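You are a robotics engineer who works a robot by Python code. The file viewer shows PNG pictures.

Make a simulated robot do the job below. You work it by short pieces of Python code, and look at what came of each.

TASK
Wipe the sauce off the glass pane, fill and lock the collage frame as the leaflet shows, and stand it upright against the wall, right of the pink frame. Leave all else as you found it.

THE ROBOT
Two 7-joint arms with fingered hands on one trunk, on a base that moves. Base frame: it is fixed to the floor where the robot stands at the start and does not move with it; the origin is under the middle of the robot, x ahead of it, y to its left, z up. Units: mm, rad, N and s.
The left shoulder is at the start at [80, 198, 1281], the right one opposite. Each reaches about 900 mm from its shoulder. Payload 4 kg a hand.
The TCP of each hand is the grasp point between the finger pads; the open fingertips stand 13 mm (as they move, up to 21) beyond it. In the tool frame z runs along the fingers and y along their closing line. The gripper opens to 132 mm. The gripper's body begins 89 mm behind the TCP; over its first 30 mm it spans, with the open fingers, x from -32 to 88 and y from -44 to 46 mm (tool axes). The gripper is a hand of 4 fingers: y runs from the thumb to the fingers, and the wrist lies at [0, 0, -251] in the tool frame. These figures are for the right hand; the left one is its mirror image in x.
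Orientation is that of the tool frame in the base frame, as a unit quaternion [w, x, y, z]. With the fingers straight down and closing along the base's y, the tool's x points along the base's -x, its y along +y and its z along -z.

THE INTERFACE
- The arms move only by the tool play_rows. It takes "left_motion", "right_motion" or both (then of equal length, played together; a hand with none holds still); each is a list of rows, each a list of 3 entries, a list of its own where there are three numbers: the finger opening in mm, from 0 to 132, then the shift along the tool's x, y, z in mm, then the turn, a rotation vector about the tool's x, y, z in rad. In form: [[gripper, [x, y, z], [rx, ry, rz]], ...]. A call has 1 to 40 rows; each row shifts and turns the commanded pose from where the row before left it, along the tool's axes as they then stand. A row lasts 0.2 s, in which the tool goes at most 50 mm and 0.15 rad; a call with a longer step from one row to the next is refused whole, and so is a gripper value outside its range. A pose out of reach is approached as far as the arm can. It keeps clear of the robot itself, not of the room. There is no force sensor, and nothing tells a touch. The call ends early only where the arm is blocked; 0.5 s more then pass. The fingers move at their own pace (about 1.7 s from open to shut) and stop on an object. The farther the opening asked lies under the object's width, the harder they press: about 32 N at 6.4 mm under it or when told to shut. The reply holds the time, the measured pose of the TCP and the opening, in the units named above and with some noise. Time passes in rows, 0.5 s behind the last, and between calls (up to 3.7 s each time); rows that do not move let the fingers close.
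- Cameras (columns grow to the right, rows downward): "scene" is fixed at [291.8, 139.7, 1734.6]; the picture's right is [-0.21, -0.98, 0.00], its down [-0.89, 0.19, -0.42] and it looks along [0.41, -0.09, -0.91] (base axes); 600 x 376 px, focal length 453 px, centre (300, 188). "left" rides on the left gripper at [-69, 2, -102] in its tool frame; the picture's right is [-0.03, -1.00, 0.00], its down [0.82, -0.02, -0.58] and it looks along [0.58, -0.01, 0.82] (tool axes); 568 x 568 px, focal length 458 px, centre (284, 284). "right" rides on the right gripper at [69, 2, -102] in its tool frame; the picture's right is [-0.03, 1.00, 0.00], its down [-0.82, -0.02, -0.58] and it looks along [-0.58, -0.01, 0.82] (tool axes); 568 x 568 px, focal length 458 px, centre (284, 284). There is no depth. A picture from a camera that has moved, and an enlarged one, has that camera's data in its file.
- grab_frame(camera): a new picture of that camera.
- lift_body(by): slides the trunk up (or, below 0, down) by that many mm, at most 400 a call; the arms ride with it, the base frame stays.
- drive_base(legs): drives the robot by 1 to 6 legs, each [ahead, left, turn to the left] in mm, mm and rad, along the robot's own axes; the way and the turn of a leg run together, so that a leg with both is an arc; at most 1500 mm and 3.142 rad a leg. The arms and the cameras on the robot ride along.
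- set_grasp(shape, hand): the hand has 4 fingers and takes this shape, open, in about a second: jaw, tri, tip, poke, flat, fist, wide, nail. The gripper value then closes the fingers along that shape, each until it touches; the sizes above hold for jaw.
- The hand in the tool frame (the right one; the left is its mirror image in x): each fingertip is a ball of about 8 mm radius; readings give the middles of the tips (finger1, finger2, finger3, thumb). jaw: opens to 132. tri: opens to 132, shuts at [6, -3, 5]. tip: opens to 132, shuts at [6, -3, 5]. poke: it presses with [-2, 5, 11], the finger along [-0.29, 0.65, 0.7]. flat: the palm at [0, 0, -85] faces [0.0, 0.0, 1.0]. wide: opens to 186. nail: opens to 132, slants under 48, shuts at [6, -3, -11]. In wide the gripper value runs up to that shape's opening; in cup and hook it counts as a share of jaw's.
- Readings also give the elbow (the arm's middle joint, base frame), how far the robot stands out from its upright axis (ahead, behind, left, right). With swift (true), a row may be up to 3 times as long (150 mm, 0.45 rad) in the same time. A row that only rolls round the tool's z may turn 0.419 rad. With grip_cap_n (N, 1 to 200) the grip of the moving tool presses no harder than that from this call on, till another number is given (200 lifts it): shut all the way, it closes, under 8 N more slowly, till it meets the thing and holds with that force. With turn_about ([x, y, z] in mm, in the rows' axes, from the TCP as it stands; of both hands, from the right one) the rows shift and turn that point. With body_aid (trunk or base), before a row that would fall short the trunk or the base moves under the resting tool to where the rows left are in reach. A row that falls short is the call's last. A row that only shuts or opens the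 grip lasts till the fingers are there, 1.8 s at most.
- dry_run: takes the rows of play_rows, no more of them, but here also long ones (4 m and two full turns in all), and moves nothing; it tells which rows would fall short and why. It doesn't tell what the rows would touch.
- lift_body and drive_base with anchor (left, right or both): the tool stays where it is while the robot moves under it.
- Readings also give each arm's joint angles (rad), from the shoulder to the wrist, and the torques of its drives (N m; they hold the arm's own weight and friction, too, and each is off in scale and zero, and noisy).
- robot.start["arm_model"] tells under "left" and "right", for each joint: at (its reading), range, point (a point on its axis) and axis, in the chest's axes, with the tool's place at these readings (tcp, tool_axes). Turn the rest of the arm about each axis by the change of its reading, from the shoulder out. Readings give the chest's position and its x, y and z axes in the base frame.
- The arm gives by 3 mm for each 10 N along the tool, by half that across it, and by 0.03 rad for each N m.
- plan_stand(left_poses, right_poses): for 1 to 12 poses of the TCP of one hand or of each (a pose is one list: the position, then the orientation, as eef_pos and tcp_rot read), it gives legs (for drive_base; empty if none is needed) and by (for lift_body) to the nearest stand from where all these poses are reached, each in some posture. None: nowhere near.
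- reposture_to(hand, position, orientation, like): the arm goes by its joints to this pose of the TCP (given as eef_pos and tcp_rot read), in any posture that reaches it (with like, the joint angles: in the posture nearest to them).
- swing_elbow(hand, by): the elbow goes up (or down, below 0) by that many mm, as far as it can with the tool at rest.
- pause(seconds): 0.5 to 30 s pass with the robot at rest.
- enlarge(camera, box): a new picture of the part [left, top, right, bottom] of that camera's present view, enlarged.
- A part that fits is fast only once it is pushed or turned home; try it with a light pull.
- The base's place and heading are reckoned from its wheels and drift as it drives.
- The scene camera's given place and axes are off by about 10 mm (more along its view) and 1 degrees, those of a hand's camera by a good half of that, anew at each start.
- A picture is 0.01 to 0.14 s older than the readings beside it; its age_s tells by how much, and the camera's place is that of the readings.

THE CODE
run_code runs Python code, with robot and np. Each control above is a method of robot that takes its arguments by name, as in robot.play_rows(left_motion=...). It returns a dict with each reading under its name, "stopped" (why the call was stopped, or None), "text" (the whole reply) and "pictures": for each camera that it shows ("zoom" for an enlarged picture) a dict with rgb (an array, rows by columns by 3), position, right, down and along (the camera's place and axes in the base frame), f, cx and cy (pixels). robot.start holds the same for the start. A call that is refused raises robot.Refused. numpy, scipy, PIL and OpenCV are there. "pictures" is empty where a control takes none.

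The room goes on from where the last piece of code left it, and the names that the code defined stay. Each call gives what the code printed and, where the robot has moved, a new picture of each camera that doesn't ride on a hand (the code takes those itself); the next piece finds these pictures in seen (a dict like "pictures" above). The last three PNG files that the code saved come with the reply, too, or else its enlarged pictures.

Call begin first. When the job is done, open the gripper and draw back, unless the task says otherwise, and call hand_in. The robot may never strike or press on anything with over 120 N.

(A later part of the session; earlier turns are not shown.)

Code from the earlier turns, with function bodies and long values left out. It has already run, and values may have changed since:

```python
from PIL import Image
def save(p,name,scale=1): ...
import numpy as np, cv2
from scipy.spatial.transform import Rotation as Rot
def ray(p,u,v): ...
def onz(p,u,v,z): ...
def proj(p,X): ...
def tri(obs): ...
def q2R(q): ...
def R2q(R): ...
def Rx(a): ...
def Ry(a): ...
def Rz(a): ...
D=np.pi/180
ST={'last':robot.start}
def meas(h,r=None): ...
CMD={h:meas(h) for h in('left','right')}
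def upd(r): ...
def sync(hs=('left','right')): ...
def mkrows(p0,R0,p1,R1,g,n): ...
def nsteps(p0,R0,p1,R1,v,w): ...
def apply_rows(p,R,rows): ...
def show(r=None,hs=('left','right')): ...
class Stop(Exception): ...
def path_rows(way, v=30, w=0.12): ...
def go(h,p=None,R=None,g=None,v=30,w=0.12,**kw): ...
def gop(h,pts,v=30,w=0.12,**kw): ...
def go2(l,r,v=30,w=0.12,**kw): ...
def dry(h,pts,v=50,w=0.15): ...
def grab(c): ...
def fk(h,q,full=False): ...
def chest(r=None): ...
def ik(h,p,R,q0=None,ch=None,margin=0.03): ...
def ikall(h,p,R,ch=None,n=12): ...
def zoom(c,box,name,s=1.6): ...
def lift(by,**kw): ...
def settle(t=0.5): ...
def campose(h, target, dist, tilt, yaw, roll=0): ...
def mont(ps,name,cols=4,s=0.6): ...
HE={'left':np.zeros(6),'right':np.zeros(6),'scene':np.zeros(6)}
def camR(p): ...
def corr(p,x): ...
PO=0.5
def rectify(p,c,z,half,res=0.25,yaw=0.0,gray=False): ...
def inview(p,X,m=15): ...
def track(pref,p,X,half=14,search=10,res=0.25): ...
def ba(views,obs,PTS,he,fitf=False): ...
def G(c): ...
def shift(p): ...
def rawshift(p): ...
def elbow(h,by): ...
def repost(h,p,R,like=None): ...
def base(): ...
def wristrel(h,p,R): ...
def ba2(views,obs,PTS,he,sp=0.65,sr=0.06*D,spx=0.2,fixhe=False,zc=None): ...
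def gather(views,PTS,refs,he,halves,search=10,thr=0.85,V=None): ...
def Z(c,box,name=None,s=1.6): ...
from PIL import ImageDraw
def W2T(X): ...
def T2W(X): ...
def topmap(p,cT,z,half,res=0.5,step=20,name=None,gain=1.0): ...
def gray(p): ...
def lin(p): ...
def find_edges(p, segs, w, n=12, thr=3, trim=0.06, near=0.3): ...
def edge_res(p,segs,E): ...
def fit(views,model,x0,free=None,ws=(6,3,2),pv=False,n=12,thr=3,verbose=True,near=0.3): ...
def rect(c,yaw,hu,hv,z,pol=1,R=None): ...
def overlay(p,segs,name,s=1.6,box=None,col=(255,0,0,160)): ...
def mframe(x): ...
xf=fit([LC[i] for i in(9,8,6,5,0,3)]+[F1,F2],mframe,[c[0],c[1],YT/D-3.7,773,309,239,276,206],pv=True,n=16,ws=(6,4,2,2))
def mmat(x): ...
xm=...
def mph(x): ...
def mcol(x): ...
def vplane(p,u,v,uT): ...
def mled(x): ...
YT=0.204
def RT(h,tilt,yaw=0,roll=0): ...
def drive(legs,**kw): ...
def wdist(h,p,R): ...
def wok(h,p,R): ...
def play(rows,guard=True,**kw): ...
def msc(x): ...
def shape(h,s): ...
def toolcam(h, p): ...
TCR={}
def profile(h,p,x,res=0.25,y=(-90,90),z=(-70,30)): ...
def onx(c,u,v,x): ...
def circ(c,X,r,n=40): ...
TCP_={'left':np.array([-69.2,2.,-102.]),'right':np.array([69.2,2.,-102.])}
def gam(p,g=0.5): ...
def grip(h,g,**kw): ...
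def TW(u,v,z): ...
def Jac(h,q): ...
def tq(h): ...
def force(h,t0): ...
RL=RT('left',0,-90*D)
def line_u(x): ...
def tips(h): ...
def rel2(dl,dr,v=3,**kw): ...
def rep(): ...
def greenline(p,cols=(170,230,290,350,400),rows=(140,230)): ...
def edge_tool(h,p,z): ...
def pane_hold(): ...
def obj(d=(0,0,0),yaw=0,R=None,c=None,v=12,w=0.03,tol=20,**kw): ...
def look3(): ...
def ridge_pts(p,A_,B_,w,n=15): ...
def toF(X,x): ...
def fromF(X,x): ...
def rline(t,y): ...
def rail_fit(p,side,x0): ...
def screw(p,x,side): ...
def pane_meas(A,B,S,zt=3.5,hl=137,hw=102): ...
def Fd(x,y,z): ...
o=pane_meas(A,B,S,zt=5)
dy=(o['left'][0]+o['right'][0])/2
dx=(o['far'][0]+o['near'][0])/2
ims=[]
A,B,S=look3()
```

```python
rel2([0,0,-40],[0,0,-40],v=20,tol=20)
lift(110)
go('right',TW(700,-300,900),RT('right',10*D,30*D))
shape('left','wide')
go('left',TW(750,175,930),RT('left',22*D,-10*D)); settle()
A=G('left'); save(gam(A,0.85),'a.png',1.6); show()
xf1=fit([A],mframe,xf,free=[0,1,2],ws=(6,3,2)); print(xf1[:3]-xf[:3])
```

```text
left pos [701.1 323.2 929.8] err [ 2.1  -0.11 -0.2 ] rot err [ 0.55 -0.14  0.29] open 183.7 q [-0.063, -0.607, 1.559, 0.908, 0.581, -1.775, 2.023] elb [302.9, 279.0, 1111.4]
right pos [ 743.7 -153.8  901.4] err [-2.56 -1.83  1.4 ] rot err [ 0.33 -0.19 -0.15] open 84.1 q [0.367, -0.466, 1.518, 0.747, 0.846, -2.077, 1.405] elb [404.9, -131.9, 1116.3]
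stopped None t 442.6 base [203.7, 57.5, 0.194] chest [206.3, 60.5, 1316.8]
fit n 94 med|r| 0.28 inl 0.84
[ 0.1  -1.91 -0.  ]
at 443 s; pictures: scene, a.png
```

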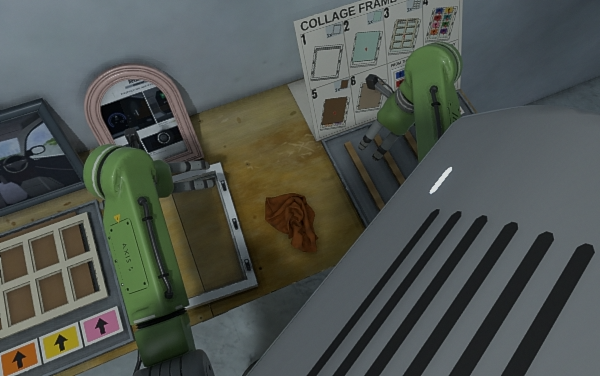

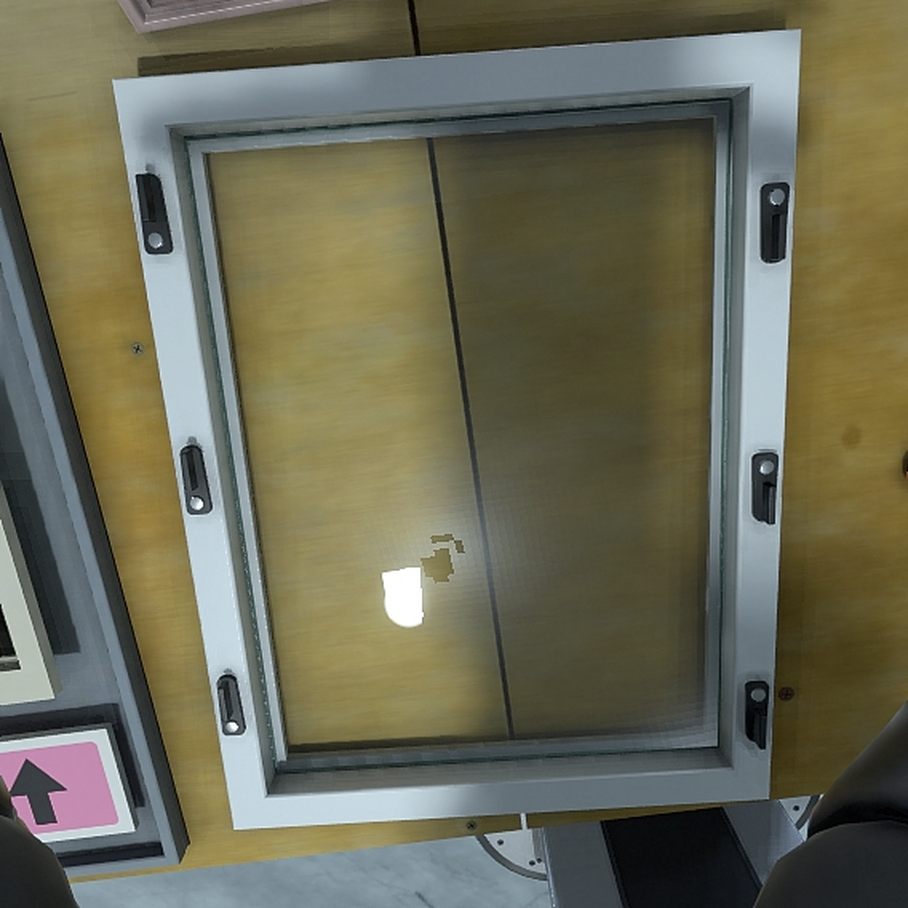

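```python
def snap(h,resync=True):
    raw=grab(h); Rc=camR(raw); R=Rc@TCR[h].T; P=np.array(raw['position'])-R@TCP_[h]
    p=corr(raw,HE[h]); p['tool']=(P,R)
    if resync: CMD[h]=(P.copy(),R.copy())
    return p
# refine the nominal camera axes in the tool frame from many readings
def addmask(h,p,grow=3):
    c=toolcam(h,p); m=np.zeros((568,568),np.uint8)
    for t in ST['last'][h+'_fingertips']:
        t=np.array(t); s=np.sign(t[1]); g=max(abs(t[1])-8,0)*2; sl=np.interp(g,[0,20,54,100,132,186],[45,45,38,18,0,-20])*D
        k1=t+24*np.array([0,s*np.sin(sl),-np.cos(sl)]); k2=k1+np.array([0,s*np.interp(g,[0,54,100,132],[15,8,0,-8]),-29]); k3=np.array([t[0],s*35,-90])
        ch=[(t,8.5),(k1,14),(k2,15),(k3,17)]
        for (a,ra),(b,rb) in zip(ch[:-1],ch[1:]):
            for f in np.linspace(0,1,14):
                X=a+(b-a)*f; zz=(X-c['position'])@c['along']
                if zz<15: continue
                uv=proj(c,X); rr=(ra+(rb-ra)*f)*c['f']/zz*np.linalg.norm(X-c['position'])/zz
                cv2.circle(m,(int(uv[0]),int(uv[1])),int(rr+grow),1,-1)
    p['mask']=m; return p
shape('left','jaw')
gop('left',[(TW(735,350,900),RT('left',10*D,-50*D),40),(TW(732,495,850),RL,40)]); settle()
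A=addmask('left',snap('left'))
xm1=fit([A],mmat,xm,free=[0,1,2],ws=(8,4,2),n=6); print(xm1[:3]-xm[:3],W2T(np.r_[xm1[:2],0]))
q=dict(A); q['rgb']=(A['rgb']*(1-0.4*A['mask'][...,None])+np.array([0,0,90])*A['mask'][...,None]).astype(np.uint8); overlay(q,mmat(xm1),'a.png'); show(hs=['left'])
```

```text
fit n 80 med|r| 0.19 inl 1.0
[-0.25  0.08 -0.06] [731.15 495.66   0.  ]
left pos [617.7 632.9 849.2] err [ 0.99 -0.85 -0.21] rot err [-0.01 -0.13  0.09] open 39.0 q [0.572, 0.262, 0.848, 0.543, 0.668, -2.019, 0.11] elb [394.0, 415.0, 1113.5]
stopped None t 447.8 base [203.7, 57.6, 0.194] chest [205.7, 61.9, 1316.6]
at 448 s; pictures: scene, a.png
```

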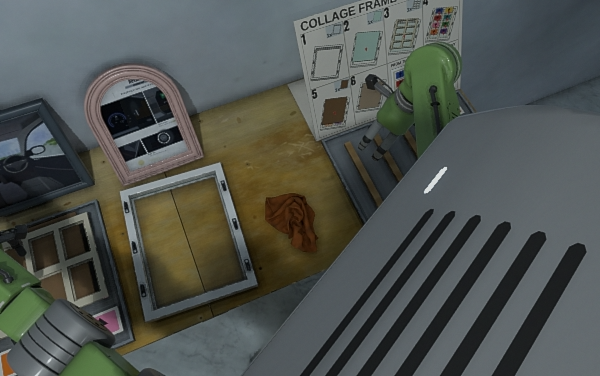

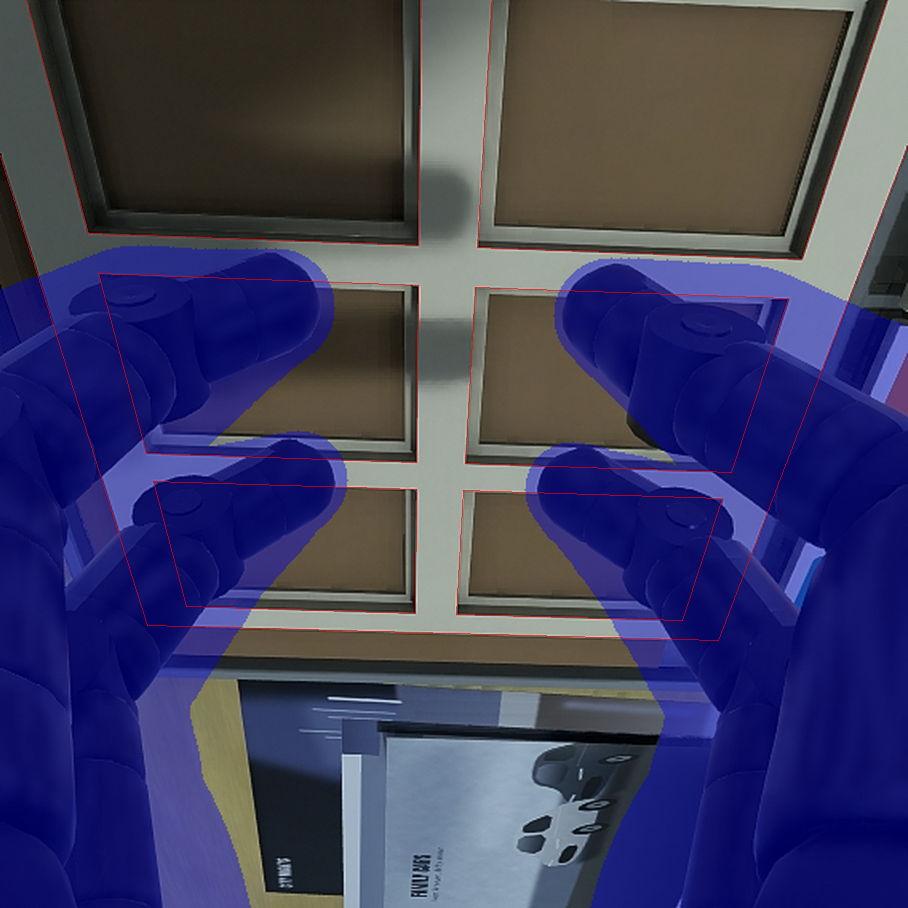

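```python
def Rv(h,yaw_world): return RT(h,0,yaw_world-YT)
Rm=Rv('left',xm1[2]*D-np.pi)
go('left',[xm1[0],xm1[1],802],Rm,g=32,v=12); settle()
A=addmask('left',snap('left')); xm1=fit([A],mmat,xm1,free=[0,1,2,3],ws=(6,3,2),n=8); print(xm1[:4])
Rm=Rv('left',xm1[2]*D-np.pi)
go('left',[xm1[0],xm1[1],xm1[3]+7.3],Rm,v=4); settle(); tl0=tq('left')
A=addmask('left',snap('left',False)); x=fit([A],mmat,xm1,free=[0,1,2,3],ws=(6,3,2),n=8); print(x[:4],A['tool'][0]-np.r_[x[:2],x[3]])
r=grip('left',0,grip_cap_n=16); print(r['left_opening'],r['left_fingertips'],force('left',tl0))
A=addmask('left',snap('left',False)); x=fit([A],mmat,xm1,free=[0,1,2,3],ws=(6,3,2),n=8); print(x[:4],A['tool'][0]-np.r_[x[:2],x[3]]); save(gam(A,0.8),'a.png',1.4)
```

```text
fit n 84 med|r| 0.16 inl 1.0
[616.48 633.51 101.55 781.68]
fit n 86 med|r| 0.15 inl 0.97
[616.4  632.07 101.61 782.24] [0.21 0.65 7.35]
10.0 [[-18.0, 12.4, 5.3], [17.8, 11.9, 5.4], [18.5, -13.5, 5.0], [-17.6, -12.9, 5.4]] [0.91 1.24 1.93]
fit n 60 med|r| 0.13 inl 1.0
[616.74 632.89 101.62 781.25] [0.62 0.8  8.1 ]
at 454 s; pictures: scene, a.png
```

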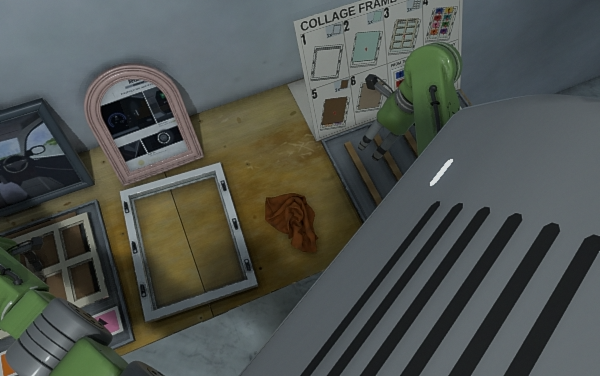

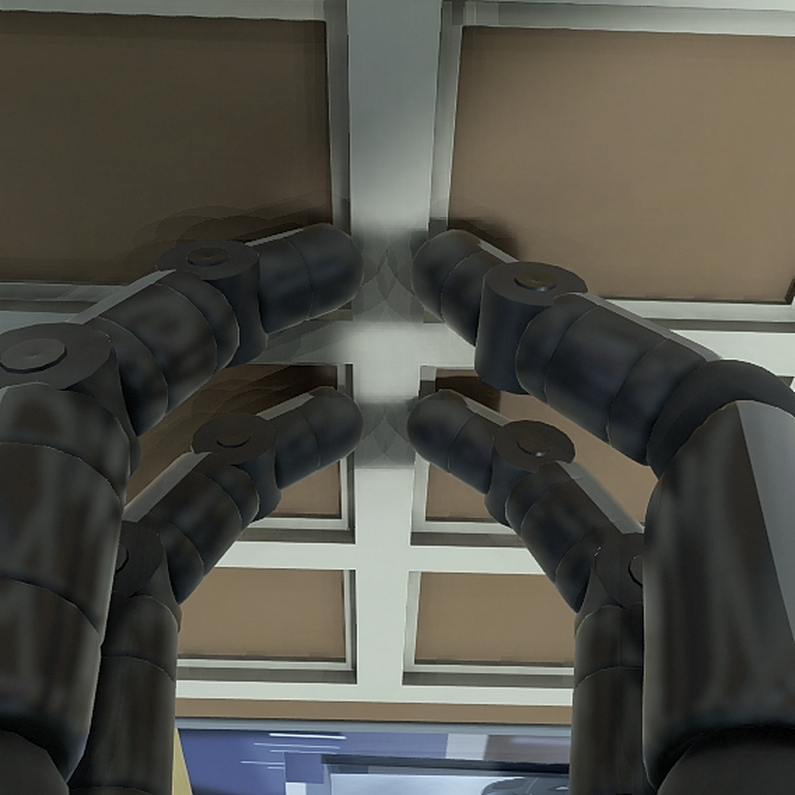

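```python
def segs6(base_segs,x):
    R=Rz(x[2]*D)@Ry(x[4]*D)@Rx(x[5]*D); t=np.array([x[0],x[1],x[3]])
    return [(R@a+t,R@b+t,s) for a,b,s in base_segs]
MAT0=mmat(np.r_[0,0,0,0,xm[4:]])
def inhand(h,base_segs,rel0,ws=(5,3,2),n=8,resync=False,p=None,**kw):
    # rel0: (t,R) of the object in the tool frame
    A=p or addmask(h,snap(h,resync)); P,R=A['tool']; t=P+R@rel0[0]; e=Rot.from_matrix(R@rel0[1]).as_euler('ZYX')/D
    x=fit([A],lambda x:segs6(base_segs,x),[t[0],t[1],e[0],t[2],e[1],e[2]],ws=ws,n=n,**kw)
    Ro=Rz(x[2]*D)@Ry(x[4]*D)@Rx(x[5]*D); rel=(R.T@(np.array([x[0],x[1],x[3]])-P),R.T@Ro)
    return A,x,rel
P_,R_=A['tool']; relm=(R_.T@(np.r_[x[:2],x[3]]-P_),R_.T@Rz(x[2]*D))
go('left',CMD['left'][0]+[0,0,12],v=2); settle(); print(force('left',tl0))
A,x,relm=inhand('left',MAT0,relm); print(x,relm[0],ST['last']['left_opening'])
settle(3); A,x,relm=inhand('left',MAT0,relm); print(x,relm[0],ST['last']['left_opening'])
overlay(gam(A,0.8),segs6(MAT0,x),'a.png',1.4)
```

```text
[-0.34  0.54 -0.81]
fit n 38 med|r| 0.14 inl 0.97
[613.01 641.47 100.91 787.7    0.03  -0.23] [10.38 -2.31 12.52] 7.3
fit n 36 med|r| 0.16 inl 0.97
[613.29 640.32 100.9  788.15  -0.05  -0.29] [ 9.2  -2.26 11.99] 7.6
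at 459 s; pictures: scene, a.png
```

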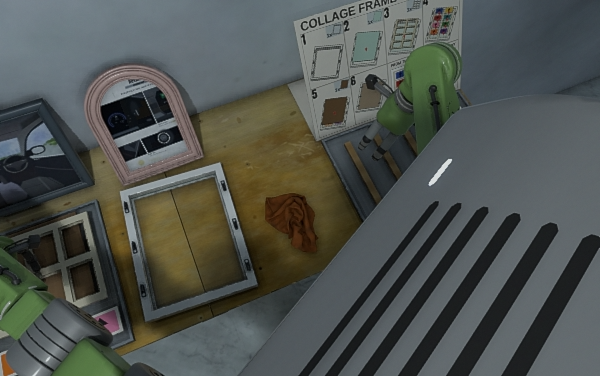

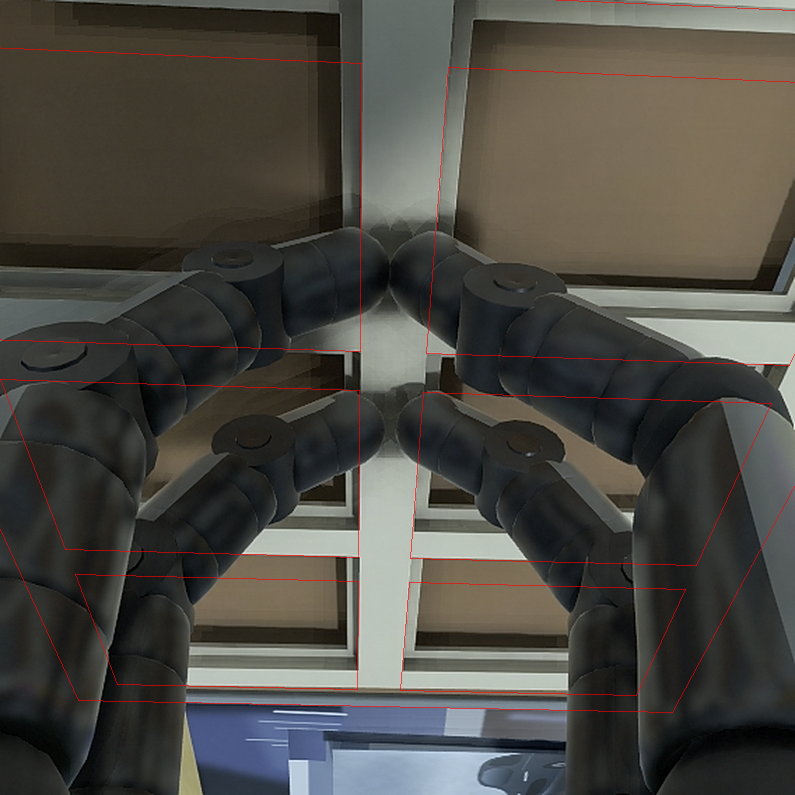

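```python
print(ST['last']['left_fingertips'])
grip('left',40); go('left',CMD['left'][0]+[0,0,25],v=10); settle()
A=addmask('left',snap('left')); x=fit([A],mmat,xm1,free=[0,1,2,3],ws=(10,5,2),n=8); print(x[:4],xm1[:4]); overlay(gam(A,0.8),mmat(x),'a.png',1.4)
z=Z('left',[220,60,360,200]); save(gam(z,0.8),'b.png',1.4)
```

```text
[[-18.1, 6.5, 3.8], [17.4, 7.7, 4.2], [18.1, -11.8, 3.5], [-17.2, -7.2, 4.2]]
fit n 91 med|r| 0.13 inl 1.0
[616.22 630.45  99.75 781.06] [616.48 633.51 101.55 781.68]
at 462 s; pictures: scene, a.png, b.png
```

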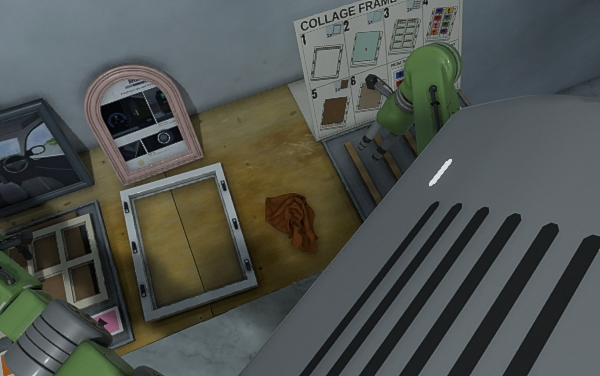

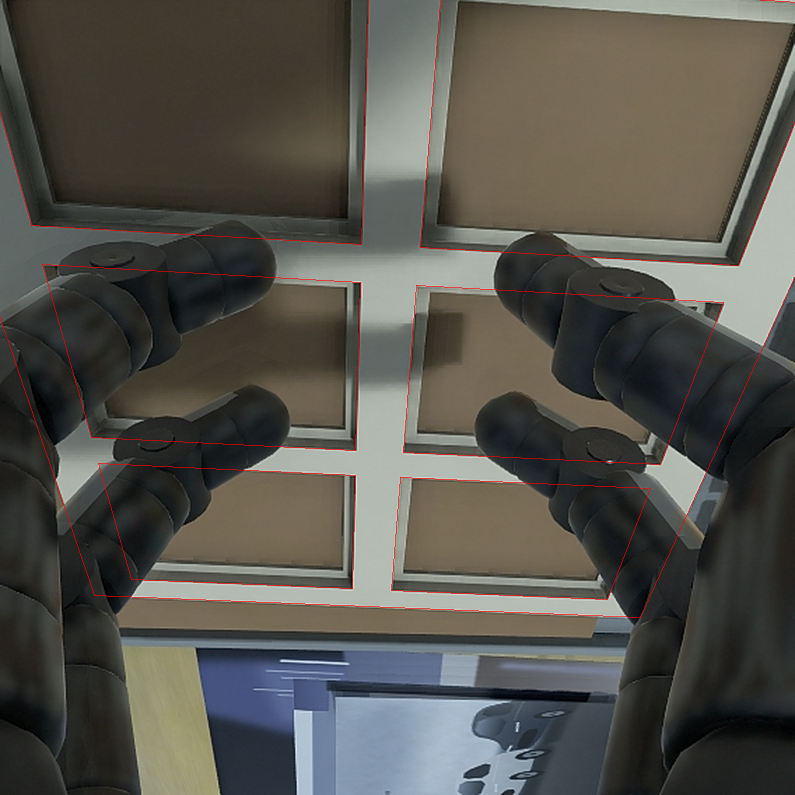

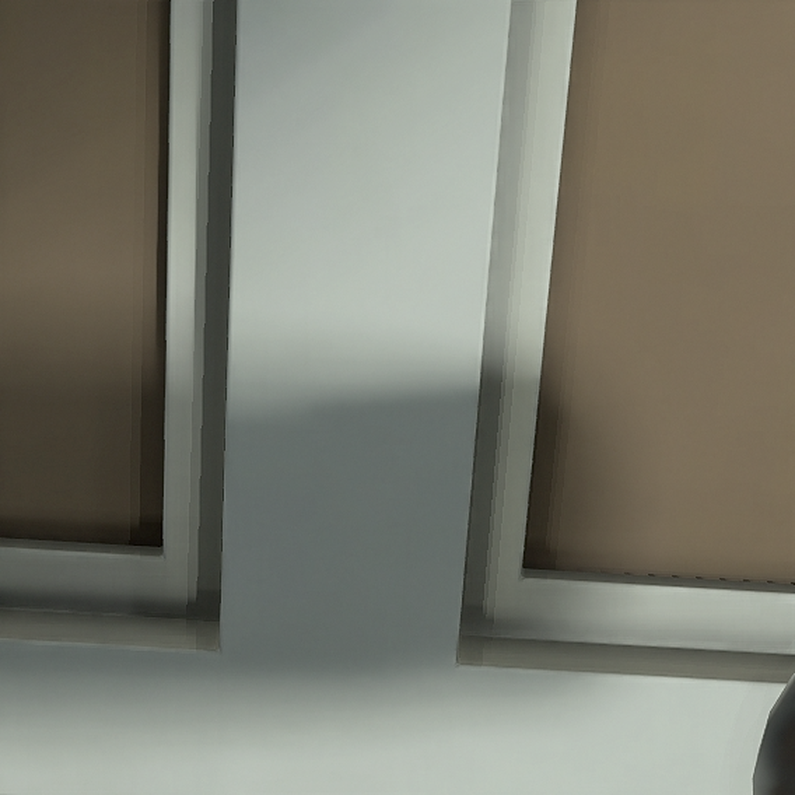

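```python
xm1=x.copy()
go('left',TW(732,480,900),v=20)
gop('left',[(TW(730,300,900),RT('left',35*D,-90*D),132),(TW(700,20,900),RT('left',80*D,-90*D),None)]); settle()
A=snap('left'); ax=A['along']; C=A['position']+ax*150+ -A['down']*25
zt=np.array(A['down']); xt=-ax; Rn=np.array([xt,np.cross(zt,xt),zt]).T
print(W2T(C),W2T(zt),W2T(xt),ik('right',C,Rn),wdist('right',C,Rn))
```

```text
[699.55 -13.07 895.37] [-0.03  0.72 -0.69] [0.01 0.69 0.72] (array([ 0.03, -0.33,  1.38,  0.52,  1.46, -1.98,  0.64]), 7.955438224863119e-05) (np.float64(414.4301272462127), np.float64(481.9902150938273))
at 468 s; pictures: scene
```

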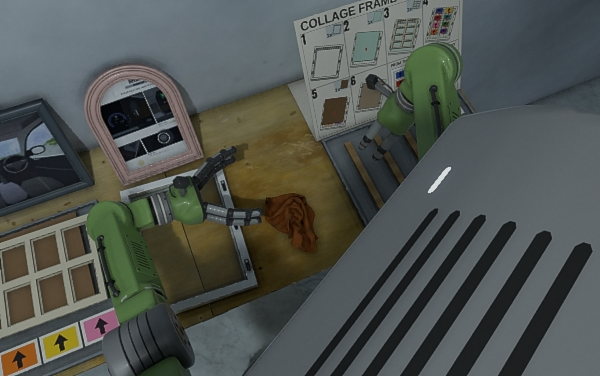

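```python
C=A['position']+ax*250-A['down']*75; print(W2T(C))
shape('right','nail')
go('right',C,Rn,g=20); r=grip('right',20); print(r['right_fingertips'],r['right_opening'])
def sideview(name,half=(45,25),zc=-10):
    A=G('left'); P,R=meas('right'); X=P+R@np.array([18,0,zc]); uv=proj(A,X); z=Z('left',[uv[0]-half[0]*2.1,uv[1]-half[0]*2.1,uv[0]+half[0]*2.1,uv[1]+half[0]*2.1])
    res=0.08; Y,Zz=np.meshgrid(np.arange(-half[0],half[0],res),np.arange(zc-half[1],zc+half[1],res)); Xw=P+np.stack([np.full_like(Y,18),Y,Zz],-1)@R.T
    uv=proj(z,Xw)-PO; o=cv2.remap(gam(z,0.6)['rgb'],uv[...,0].astype(np.float32),uv[...,1].astype(np.float32),cv2.INTER_CUBIC); I=Image.fromarray(o); d=ImageDraw.Draw(I,'RGBA')
    for a in range(-half[0],half[0],5): d.line([((a+half[0])/res,0),((a+half[0])/res,I.height)],fill=(255,255,0,70)); d.text(((a+half[0])/res+1,0),str(a),fill='red')
    for a in range(zc-half[1],zc+half[1],5): d.line([(0,(a-zc+half[1])/res),(I.width,(a-zc+half[1])/res)],fill=(255,255,0,70)); d.text((0,(a-zc+half[1])/res),str(a),fill='red')
    I.save(name)
sideview('a.png')
r=grip('right',54); print(r['right_fingertips']); sideview('b.png',(60,25))
shape('right','jaw'); r=grip('right',54); sideview('c.png',(60,25),0)
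```

```text
[ 699.81 -118.46  858.04]
[[18.3, 18.2, -10.7], [-17.8, 18.6, -11.0], [-17.5, -17.7, -11.1], [17.6, -18.1, -10.9]] 19.8
[[17.7, 35.0, -6.8], [-18.3, 35.5, -6.7], [-17.7, -35.3, -7.3], [18.0, -35.1, -6.7]]
Traceback (most recent call last):
  File "code78", line 13, in <module>
    r=grip('right',54); print(r['right_fingertips']); sideview('b.png',(60,25))
                                                      ~~~~~~~~^^^^^^^^^^^^^^^^^
  File "code78", line 6, in sideview
    A=G('left'); P,R=meas('right'); X=P+R@np.array([18,0,zc]); uv=proj(A,X); z=Z('left',[uv[0]-half[0]*2.1,uv[1]-half[0]*2.1,uv[0]+half[0]*2.1,uv[1]+half[0]*2.1])
                                                                               ~^^^^^^^^^^^^^^^^^^^^^^^^^^^^^^^^^^^^^^^^^^^^^^^^^^^^^^^^^^^^^^^^^^^^^^^^^^^^^^^^^^
  File "code30", line 6, in Z
    p=robot.enlarge(camera=c,box=[int(b) for b in box])['pictures']['zoom']
      ~~~~~~~~~~~~~^^^^^^^^^^^^^^^^^^^^^^^^^^^^^^^^^^^^
Refused: -16 is not a number from 0 to 568
at 475 s; pictures: scene, a.png
```

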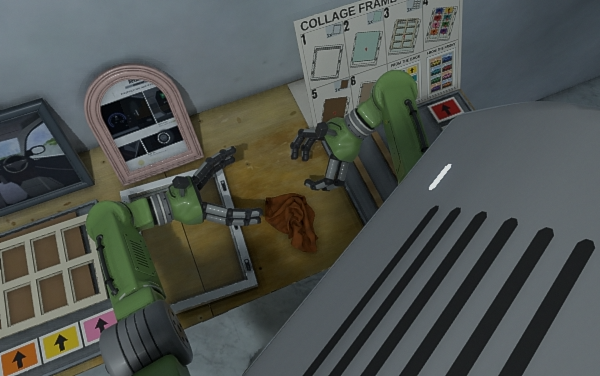

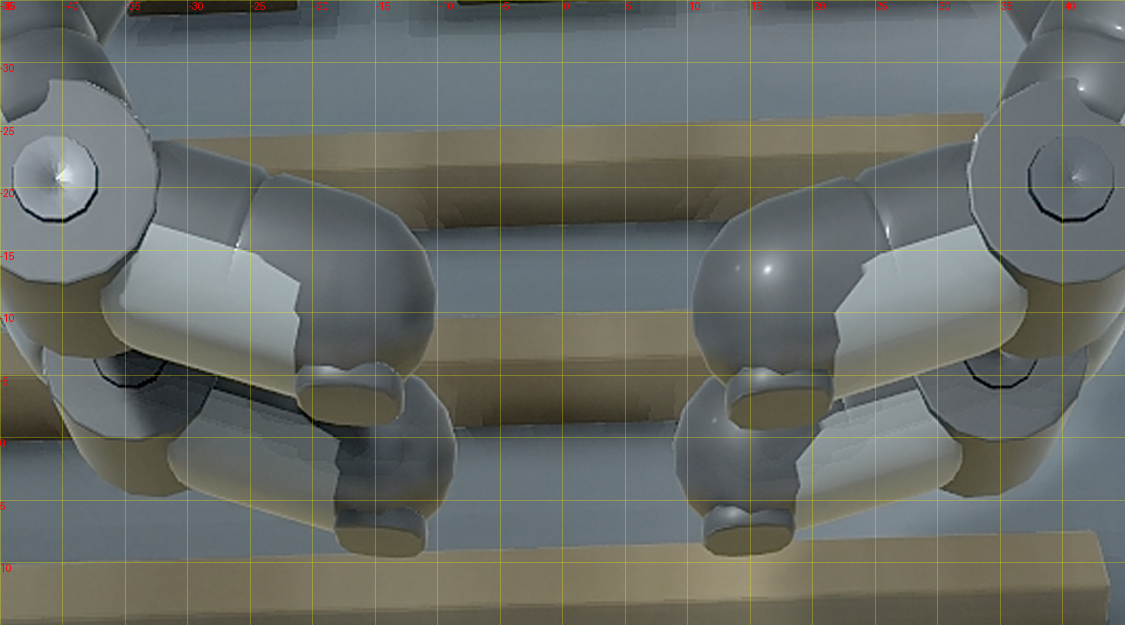

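```python
go('right',TW(700,-300,900),RT('right',10*D,30*D),g=100)
shape('right','jaw')
gop('left',[(TW(730,250,900),RT('left',30*D,-90*D),None),(TW(732,492,850),RL,None)])
shape('left','nail'); grip('left',32)
go('left',[xm1[0],xm1[1],800],Rv('left',xm1[2]*D-np.pi),v=12); settle()
A=addmask('left',snap('left')); xm1=fit([A],mmat,xm1,free=[0,1,2,3],ws=(8,4,2),n=10); print(xm1[:4])
go('left',[xm1[0],xm1[1],xm1[3]-2],Rv('left',xm1[2]*D-np.pi),v=5); settle(); tl0=tq('left')
A=addmask('left',snap('left')); xm1=fit([A],mmat,xm1,free=[0,1,2,3],ws=(5,3,2),n=10); print(xm1[:4],A['tool'][0])
go('left',[xm1[0],xm1[1],xm1[3]-6],Rv('left',xm1[2]*D-np.pi),v=2); settle(); print(force('left',tl0))
for i in range(4):
    go('left',CMD['left'][0]-[0,0,1.3],v=1.5); settle(); f=force('left',tl0); print(meas('left')[0][2],f,np.array(ST['last']['left_fingertips'])[:,2])
    if f[2]>2.5: break
save(gam(G('left'),0.8),'a.png',1.4)
```

```text
fit n 92 med|r| 0.16 inl 1.0
[614.24 632.68  99.94 781.36]
fit n 113 med|r| 0.16 inl 1.0
[614.93 632.12  99.97 780.09] [615.47 631.04 777.71]
[ 0.12  0.45 -0.37]
773.7 [ 0.27  0.33 -0.68] [-11.1 -10.9 -10.9 -10.5]
771.5 [ 0.7   0.44 -0.85] [-11.1 -10.9 -10.9 -10.5]
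771.5 [ 0.26 -0.18  0.07] [-11.1 -10.9 -10.9 -10.5]
770.8 [-0.35  0.67  2.12] [-11.1 -10.9 -10.9 -10.5]
at 497 s; pictures: scene, a.png
```

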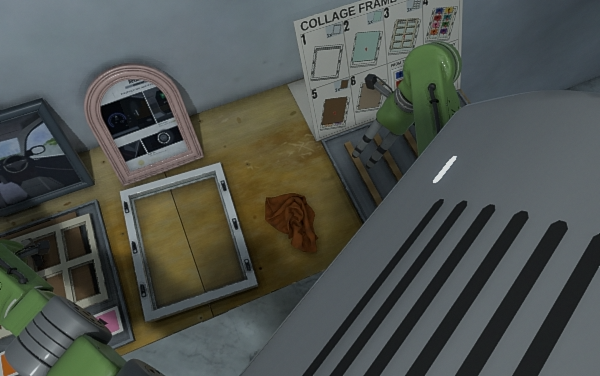

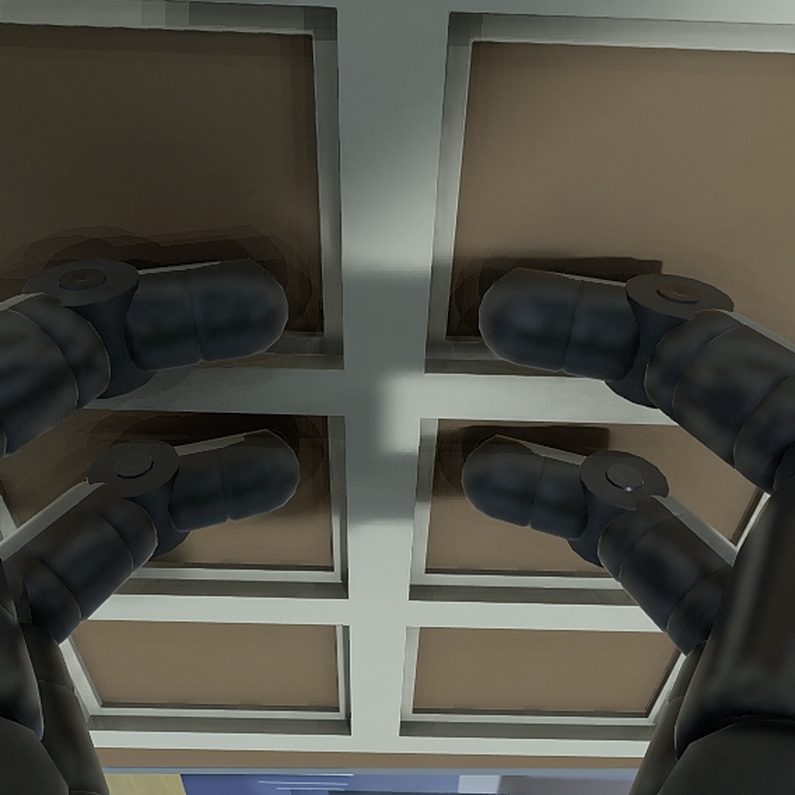

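```python
go('left',CMD['left'][0]-[0,0,0.6],v=1.5)
r=grip('left',0,grip_cap_n=8); print(r['left_opening'],r['left_fingertips'],force('left',tl0))
A=addmask('left',snap('left',False)); x=fit([A],mmat,xm1,free=[0,1,2,3],ws=(6,3,2),n=10); print(x[:4],A['tool'][0]-np.r_[x[:2],x[3]]); save(gam(A,0.8),'a.png',1.3)
P_,R_=A['tool']; relm=(R_.T@(np.r_[x[:2],x[3]]-P_),R_.T@Rz(x[2]*D))
go('left',CMD['left'][0]+[0,0,9],v=3); r=settle(); print(force('left',tl0),r['left_opening'],r['left_fingertips'])
A,x,rel=inhand('left',MAT0,relm,ws=(8,4,2),n=10); print(x,relm[0],rel[0])
settle(3); A,x,rel=inhand('left',MAT0,rel,n=10); print(x,rel[0],ST['last']['left_opening'])
overlay(gam(A,0.8),segs6(MAT0,x),'b.png',1.3)
```

```text
16.3 [[-18.1, 15.0, -10.8], [18.3, 16.8, -10.8], [18.4, -16.7, -11.1], [-18.5, -17.0, -10.9]] [ 0.64 -0.46  4.11]
fit n 59 med|r| 0.15 inl 0.98
[613.8  631.54  99.87 779.76] [  3.72   1.09 -10.  ]
[ 0.57  0.22 -1.47] 15.7 [[-18.1, 15.0, -10.8], [18.3, 16.1, -10.0], [18.4, -16.7, -11.1], [-18.5, -17.0, -10.9]]
fit n 57 med|r| 0.12 inl 1.0
[611.4  630.42  99.72 787.43   0.12  -0.74] [ -0.37  -3.83 -10.01] [-0.4  -3.88 -9.84]
fit n 57 med|r| 0.08 inl 1.0
[611.56 630.47  99.71 787.42   0.1    0.54] [-0.38 -3.71 -9.92] 15.7
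at 504 s; pictures: scene, a.png, b.png
```

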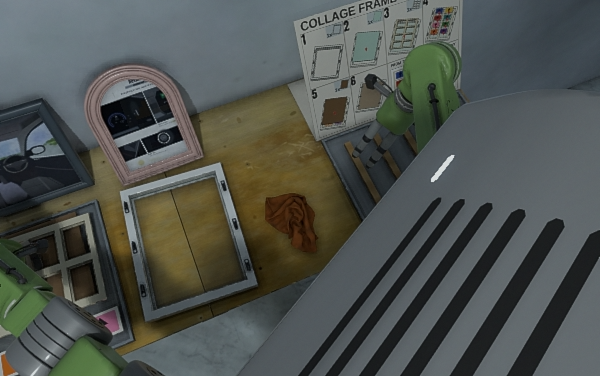

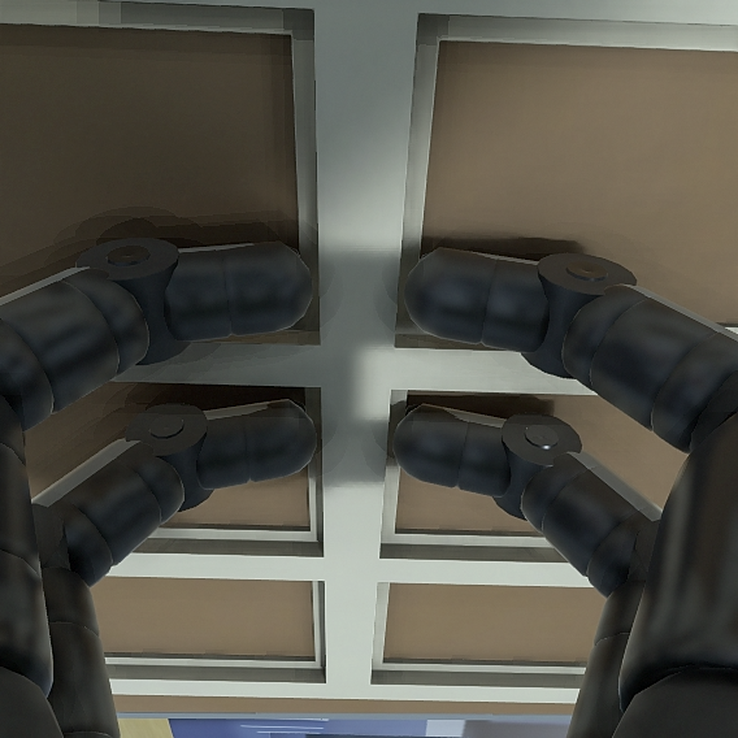

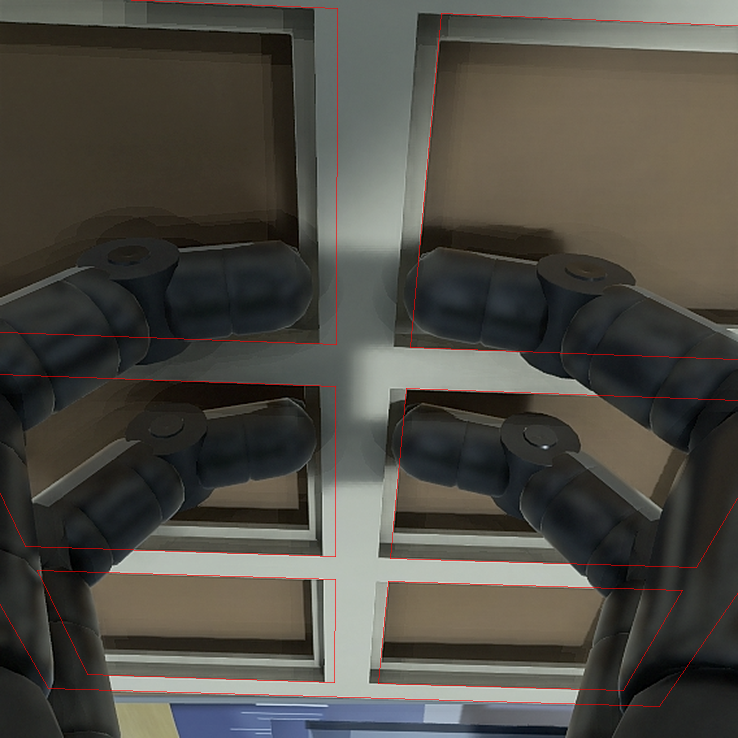

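```python
rel=(np.array([rel[0][0],-0.2,rel[0][2]]),relm[1])
A,x,rel=inhand('left',MAT0,rel,ws=(3,2,2),n=10); print(x,rel[0])
go('left',CMD['left'][0]+[0,0,35],v=6)
go('left',TW(692,420,815),v=12)
A,x,rel=inhand('left',MAT0,rel,ws=(3,2,2),n=10); print(x,rel[0])
go('left',TW(692,330,815),Rv('left',xf[2]*D),v=12,w=0.06); settle()
A,x,rel=inhand('left',MAT0,rel,ws=(3,2,2),n=10); print(x,rel[0])
go('left',[xf1[0],xf1[1],800],v=12); settle()
A,x,rel=inhand('left',MAT0,rel,ws=(3,2,2),n=10); print(x,rel[0]); overlay(gam(A,0.8),segs6(MAT0,x)+mframe(xf1),'b.png',1.5)
S=Z('scene',[110,150,280,330]); save(gam(S,0.7),'a.png',2); show(hs=['left'])
```

```text
fit n 95 med|r| 0.11 inl 1.0
[614.83 631.05  99.7  787.39   0.1    0.5 ] [-0.38 -0.39 -9.89]
fit n 94 med|r| 0.14 inl 1.0
[591.52 550.38  99.61 824.27   0.03   1.02] [-0.32 -0.28 -9.72]
fit n 95 med|r| 0.11 inl 1.0
[ 610.71  461.08 -172.86  823.53    0.24    0.91] [-0.32 -0.23 -9.69]
fit n 91 med|r| 0.1 inl 1.0
[ 645.13  306.99 -172.91  809.25    0.23    0.77] [-0.33 -0.24 -9.65]
left pos [645.4 305.7 798.6] err [ 0.08 -0.68 -1.4 ] rot err [0.33 0.25 0.31] open 15.7 q [-0.112, -0.372, 1.4, 0.457, 0.555, -1.794, 2.178] elb [346.7, 277.0, 1114.3]
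stopped None t 518.0 base [203.7, 57.5, 0.194] chest [205.4, 59.4, 1325.9]
at 518 s; pictures: scene, b.png, a.png
```

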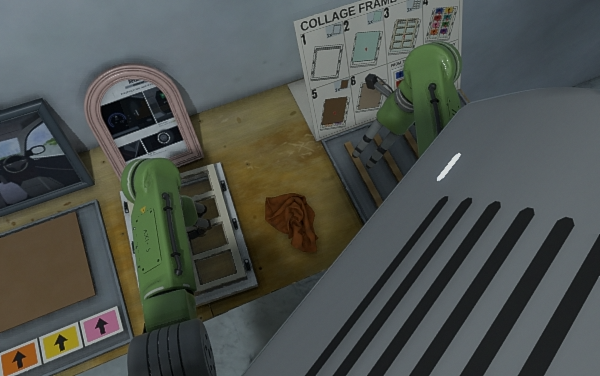

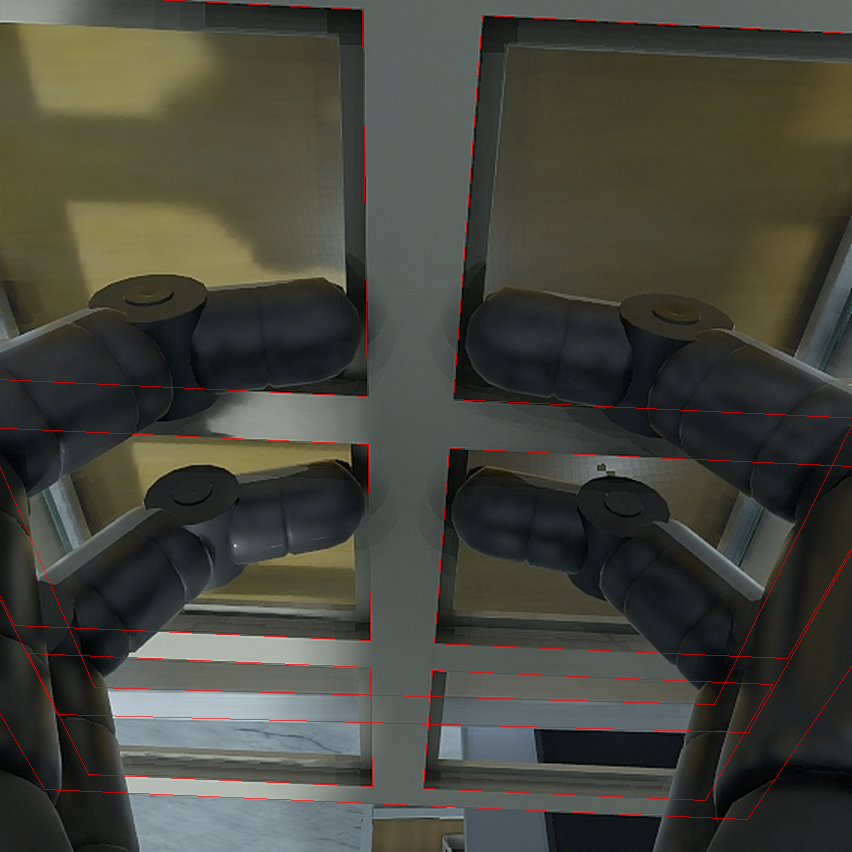

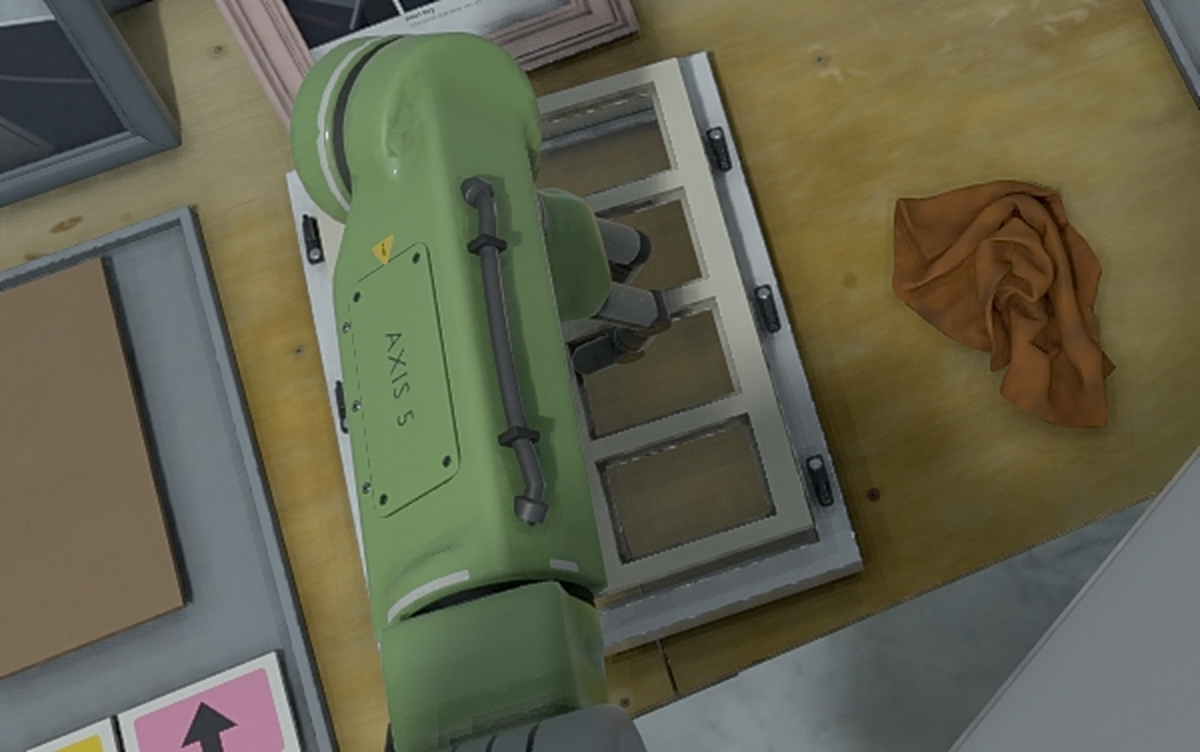

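```python
go('right',TW(690,-10,900),RT('right',60*D,90*D),g=132)
shape('right','wide')
go('left',CMD['left'][0]+[0,0,-22],v=5); settle()
B=G('right'); S=Z('scene',[110,150,280,330])
A,x,rel=inhand('left',MAT0,rel,ws=(3,2,2),n=10); print(x,rel[0])
overlay(gam(B,0.8),segs6(MAT0,x)+mframe(xf1),'b.png',1.6)
```

```text
fit n 87 med|r| 0.14 inl 1.0
[ 646.43  306.49 -173.02  786.42    0.51    1.36] [-0.35 -0.11 -9.69]
at 524 s; pictures: scene, b.png
```

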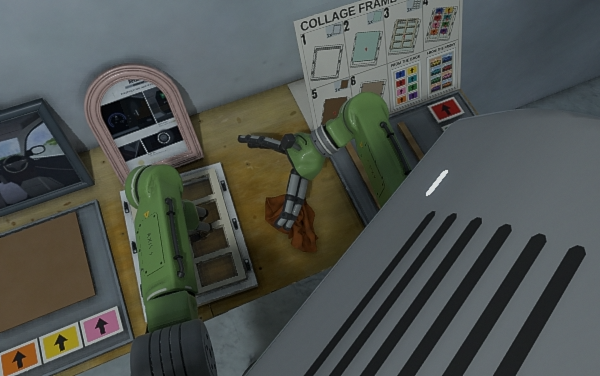

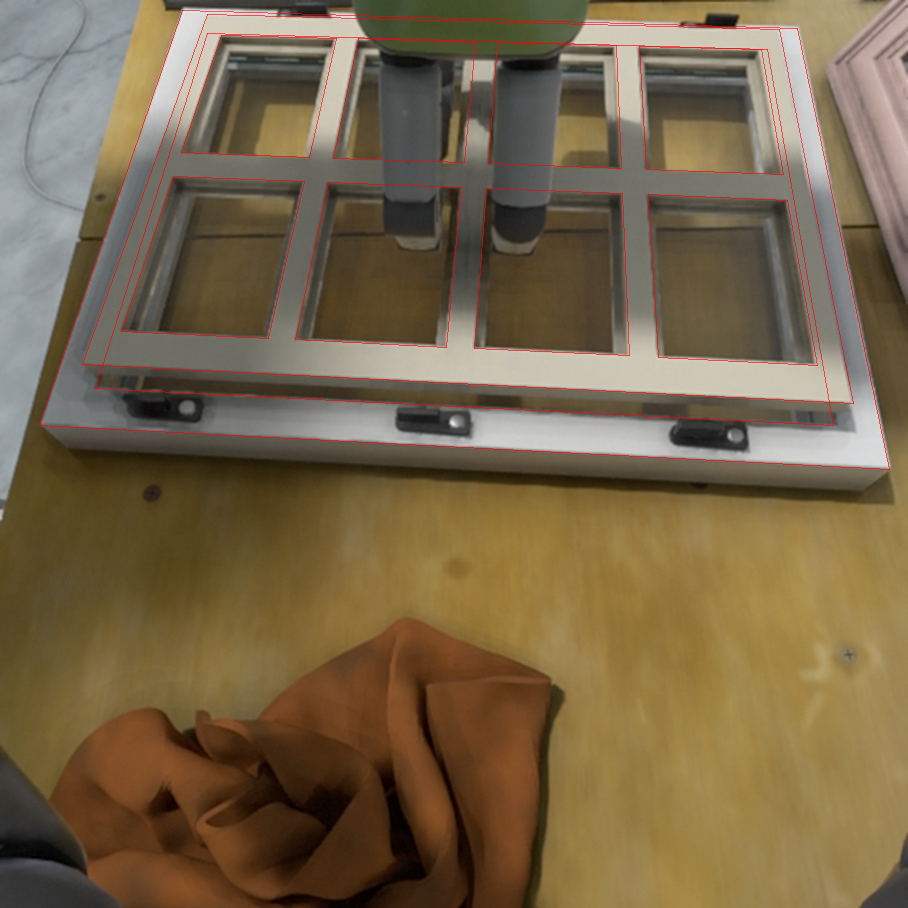

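```python
FR0=rect([0,0],0,309.6/2,239.7/2,773.4,0)
def camF(p,x0,dof=(0,1,2),segs=FR0,ws=(6,3,2),n=24,verbose=False):
    x=fit([p],lambda x:segs6(segs,x),[x0[0],x0[1],x0[2],0,0,0],free=dof,ws=ws,n=n,verbose=verbose)
    R=Rz(x[2]*D)@Ry(x[4]*D)@Rx(x[5]*D); t=np.array([x[0],x[1],x[3]]); q=dict(p)
    q['position']=R.T@(p['position']-t)
    for k in('right','down','along'): q[k]=R.T@p[k]
    return q,x
def mat_meas(x0):
    B=G('right'); S=Z('scene',[110,150,280,330])
    BF,xb=camF(B,xf1,dof=(0,1,2,3)); SF,xs=camF(S,xf)
    x=fit([BF,SF],lambda x:segs6(MAT0,x),x0,ws=(4,2,1.5),n=10); 
    xB=fit([BF],lambda x:segs6(MAT0,x),x,ws=(2,1.5),n=10,verbose=False); xS=fit([SF],lambda x:segs6(MAT0,x),x,free=[0,1,2],ws=(2,1.5),n=10,verbose=False)
    print('frame B',xb[:4],'S',xs[:3]); print('mat in F',x,'B only',xB,'S only',xS[:3]); return x,BF,SF
xF,BF,SF=mat_meas([1,0,-0.5,786.4,-0.5,-1.2])
overlay(gam(SF,0.8),segs6(MAT0,xF)+FR0,'a.png',2)
```

```text
fit n 442 med|r| 0.25 inl 0.87
frame B [645.69 306.66   7.5    0.67] S [645.67 308.04   7.42]
mat in F [  0.02   0.05  -0.41 785.49  -0.43  -1.53] B only [  0.05   0.29  -0.43 785.33  -0.43  -1.51] S only [-0.2  -0.34 -0.31]
at 524 s; pictures: a.png
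```

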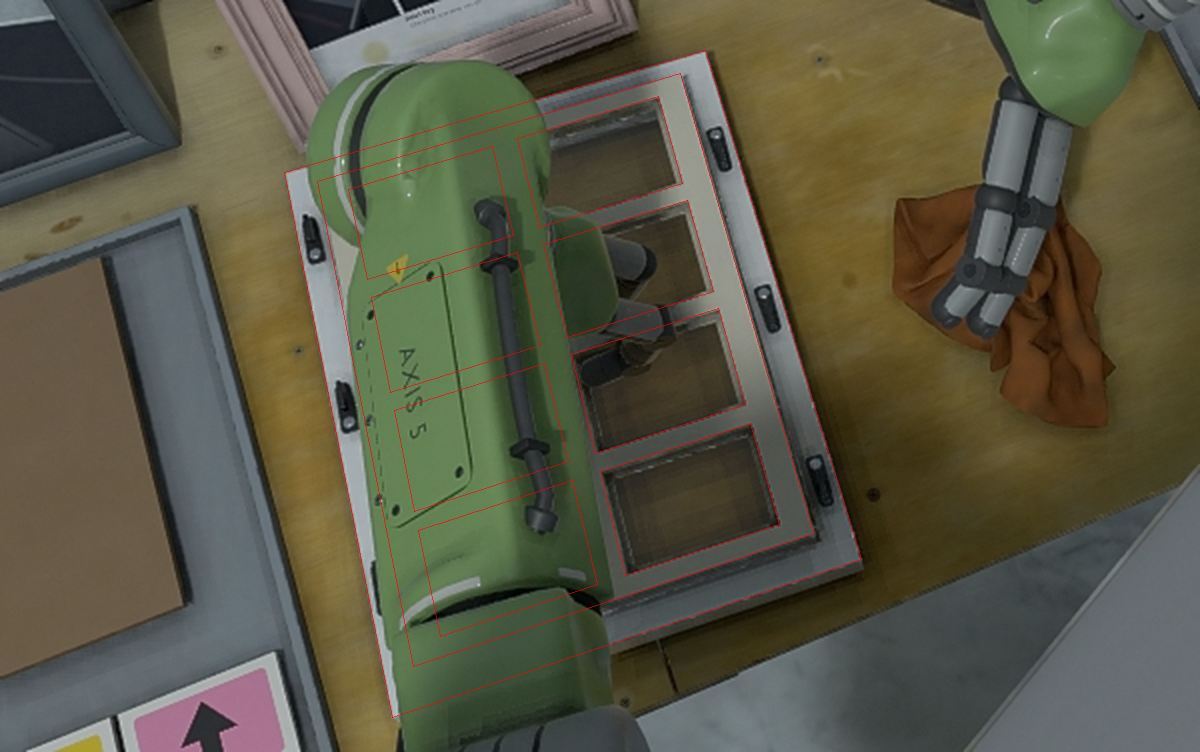

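```python
def fixF(h,x,dz=0,tilt=True,v=2):
    RF=Rz(xf[2]*D); Ro=Rz(x[2]*D)@(Ry(x[4]*D)@Rx(x[5]*D) if tilt else np.eye(3)); dR=RF@Ro.T@RF.T
    P,R=CMD[h]; c=P+np.array([0,0,8.])
    go(h,c+dR@(P-c)+RF@np.array([-x[0],-x[1],dz]),dR@R,v=v,w=0.01); settle()
fixF('left',xF,dz=-2.5)
xF,BF,SF=mat_meas([0,0,0,783,0,0])
if max(abs(xF[0]),abs(xF[1]))>0.3 or abs(xF[2])>0.12:
    fixF('left',xF,tilt=False); xF,BF,SF=mat_meas([0,0,0,783,0,0])
tl0=tq('left')
for i in range(3):
    go('left',CMD['left'][0]-[0,0,2.2],v=1.2); print(force('left',tl0),meas('left')[0][2])
    if force('left',tl0)[2]>3: break
xF,BF,SF=mat_meas([0,0,0,xF[3]-6.5,0,0]); overlay(gam(BF,0.8),segs6(MAT0,xF)+FR0,'a.png',1.6)
```

```text
fit n 443 med|r| 0.23 inl 0.92
frame B [645.66 306.69   7.51   0.63] S [645.63 308.05   7.45]
mat in F [  0.51  -0.7    0.05 783.75   0.25  -0.09] B only [  0.53  -0.4    0.05 783.56   0.26  -0.06] S only [ 0.31 -1.    0.09]
fit n 449 med|r| 0.21 inl 0.91
frame B [645.7  306.67   7.49   0.65] S [645.64 308.05   7.44]
mat in F [ -0.38   0.51   0.17 782.7    0.03  -0.14] B only [ -0.36   0.78   0.18 782.51   0.04  -0.11] S only [-0.49  0.27  0.2 ]
[-0.41  0.42  0.3 ] 773.3
[-1.01 -0.11  0.34] 768.6
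[-0.18 -0.26 -0.05] 767.4
fit n 444 med|r| 0.26 inl 0.91
frame B [645.68 306.71   7.51   0.66] S [645.61 308.06   7.45]
mat in F [  0.21   0.93   0.16 776.03   0.12  -0.19] B only [  0.2    1.37   0.15 775.69   0.11  -0.11] S only [0.25 0.63 0.16]
at 528 s; pictures: scene, a.png
```

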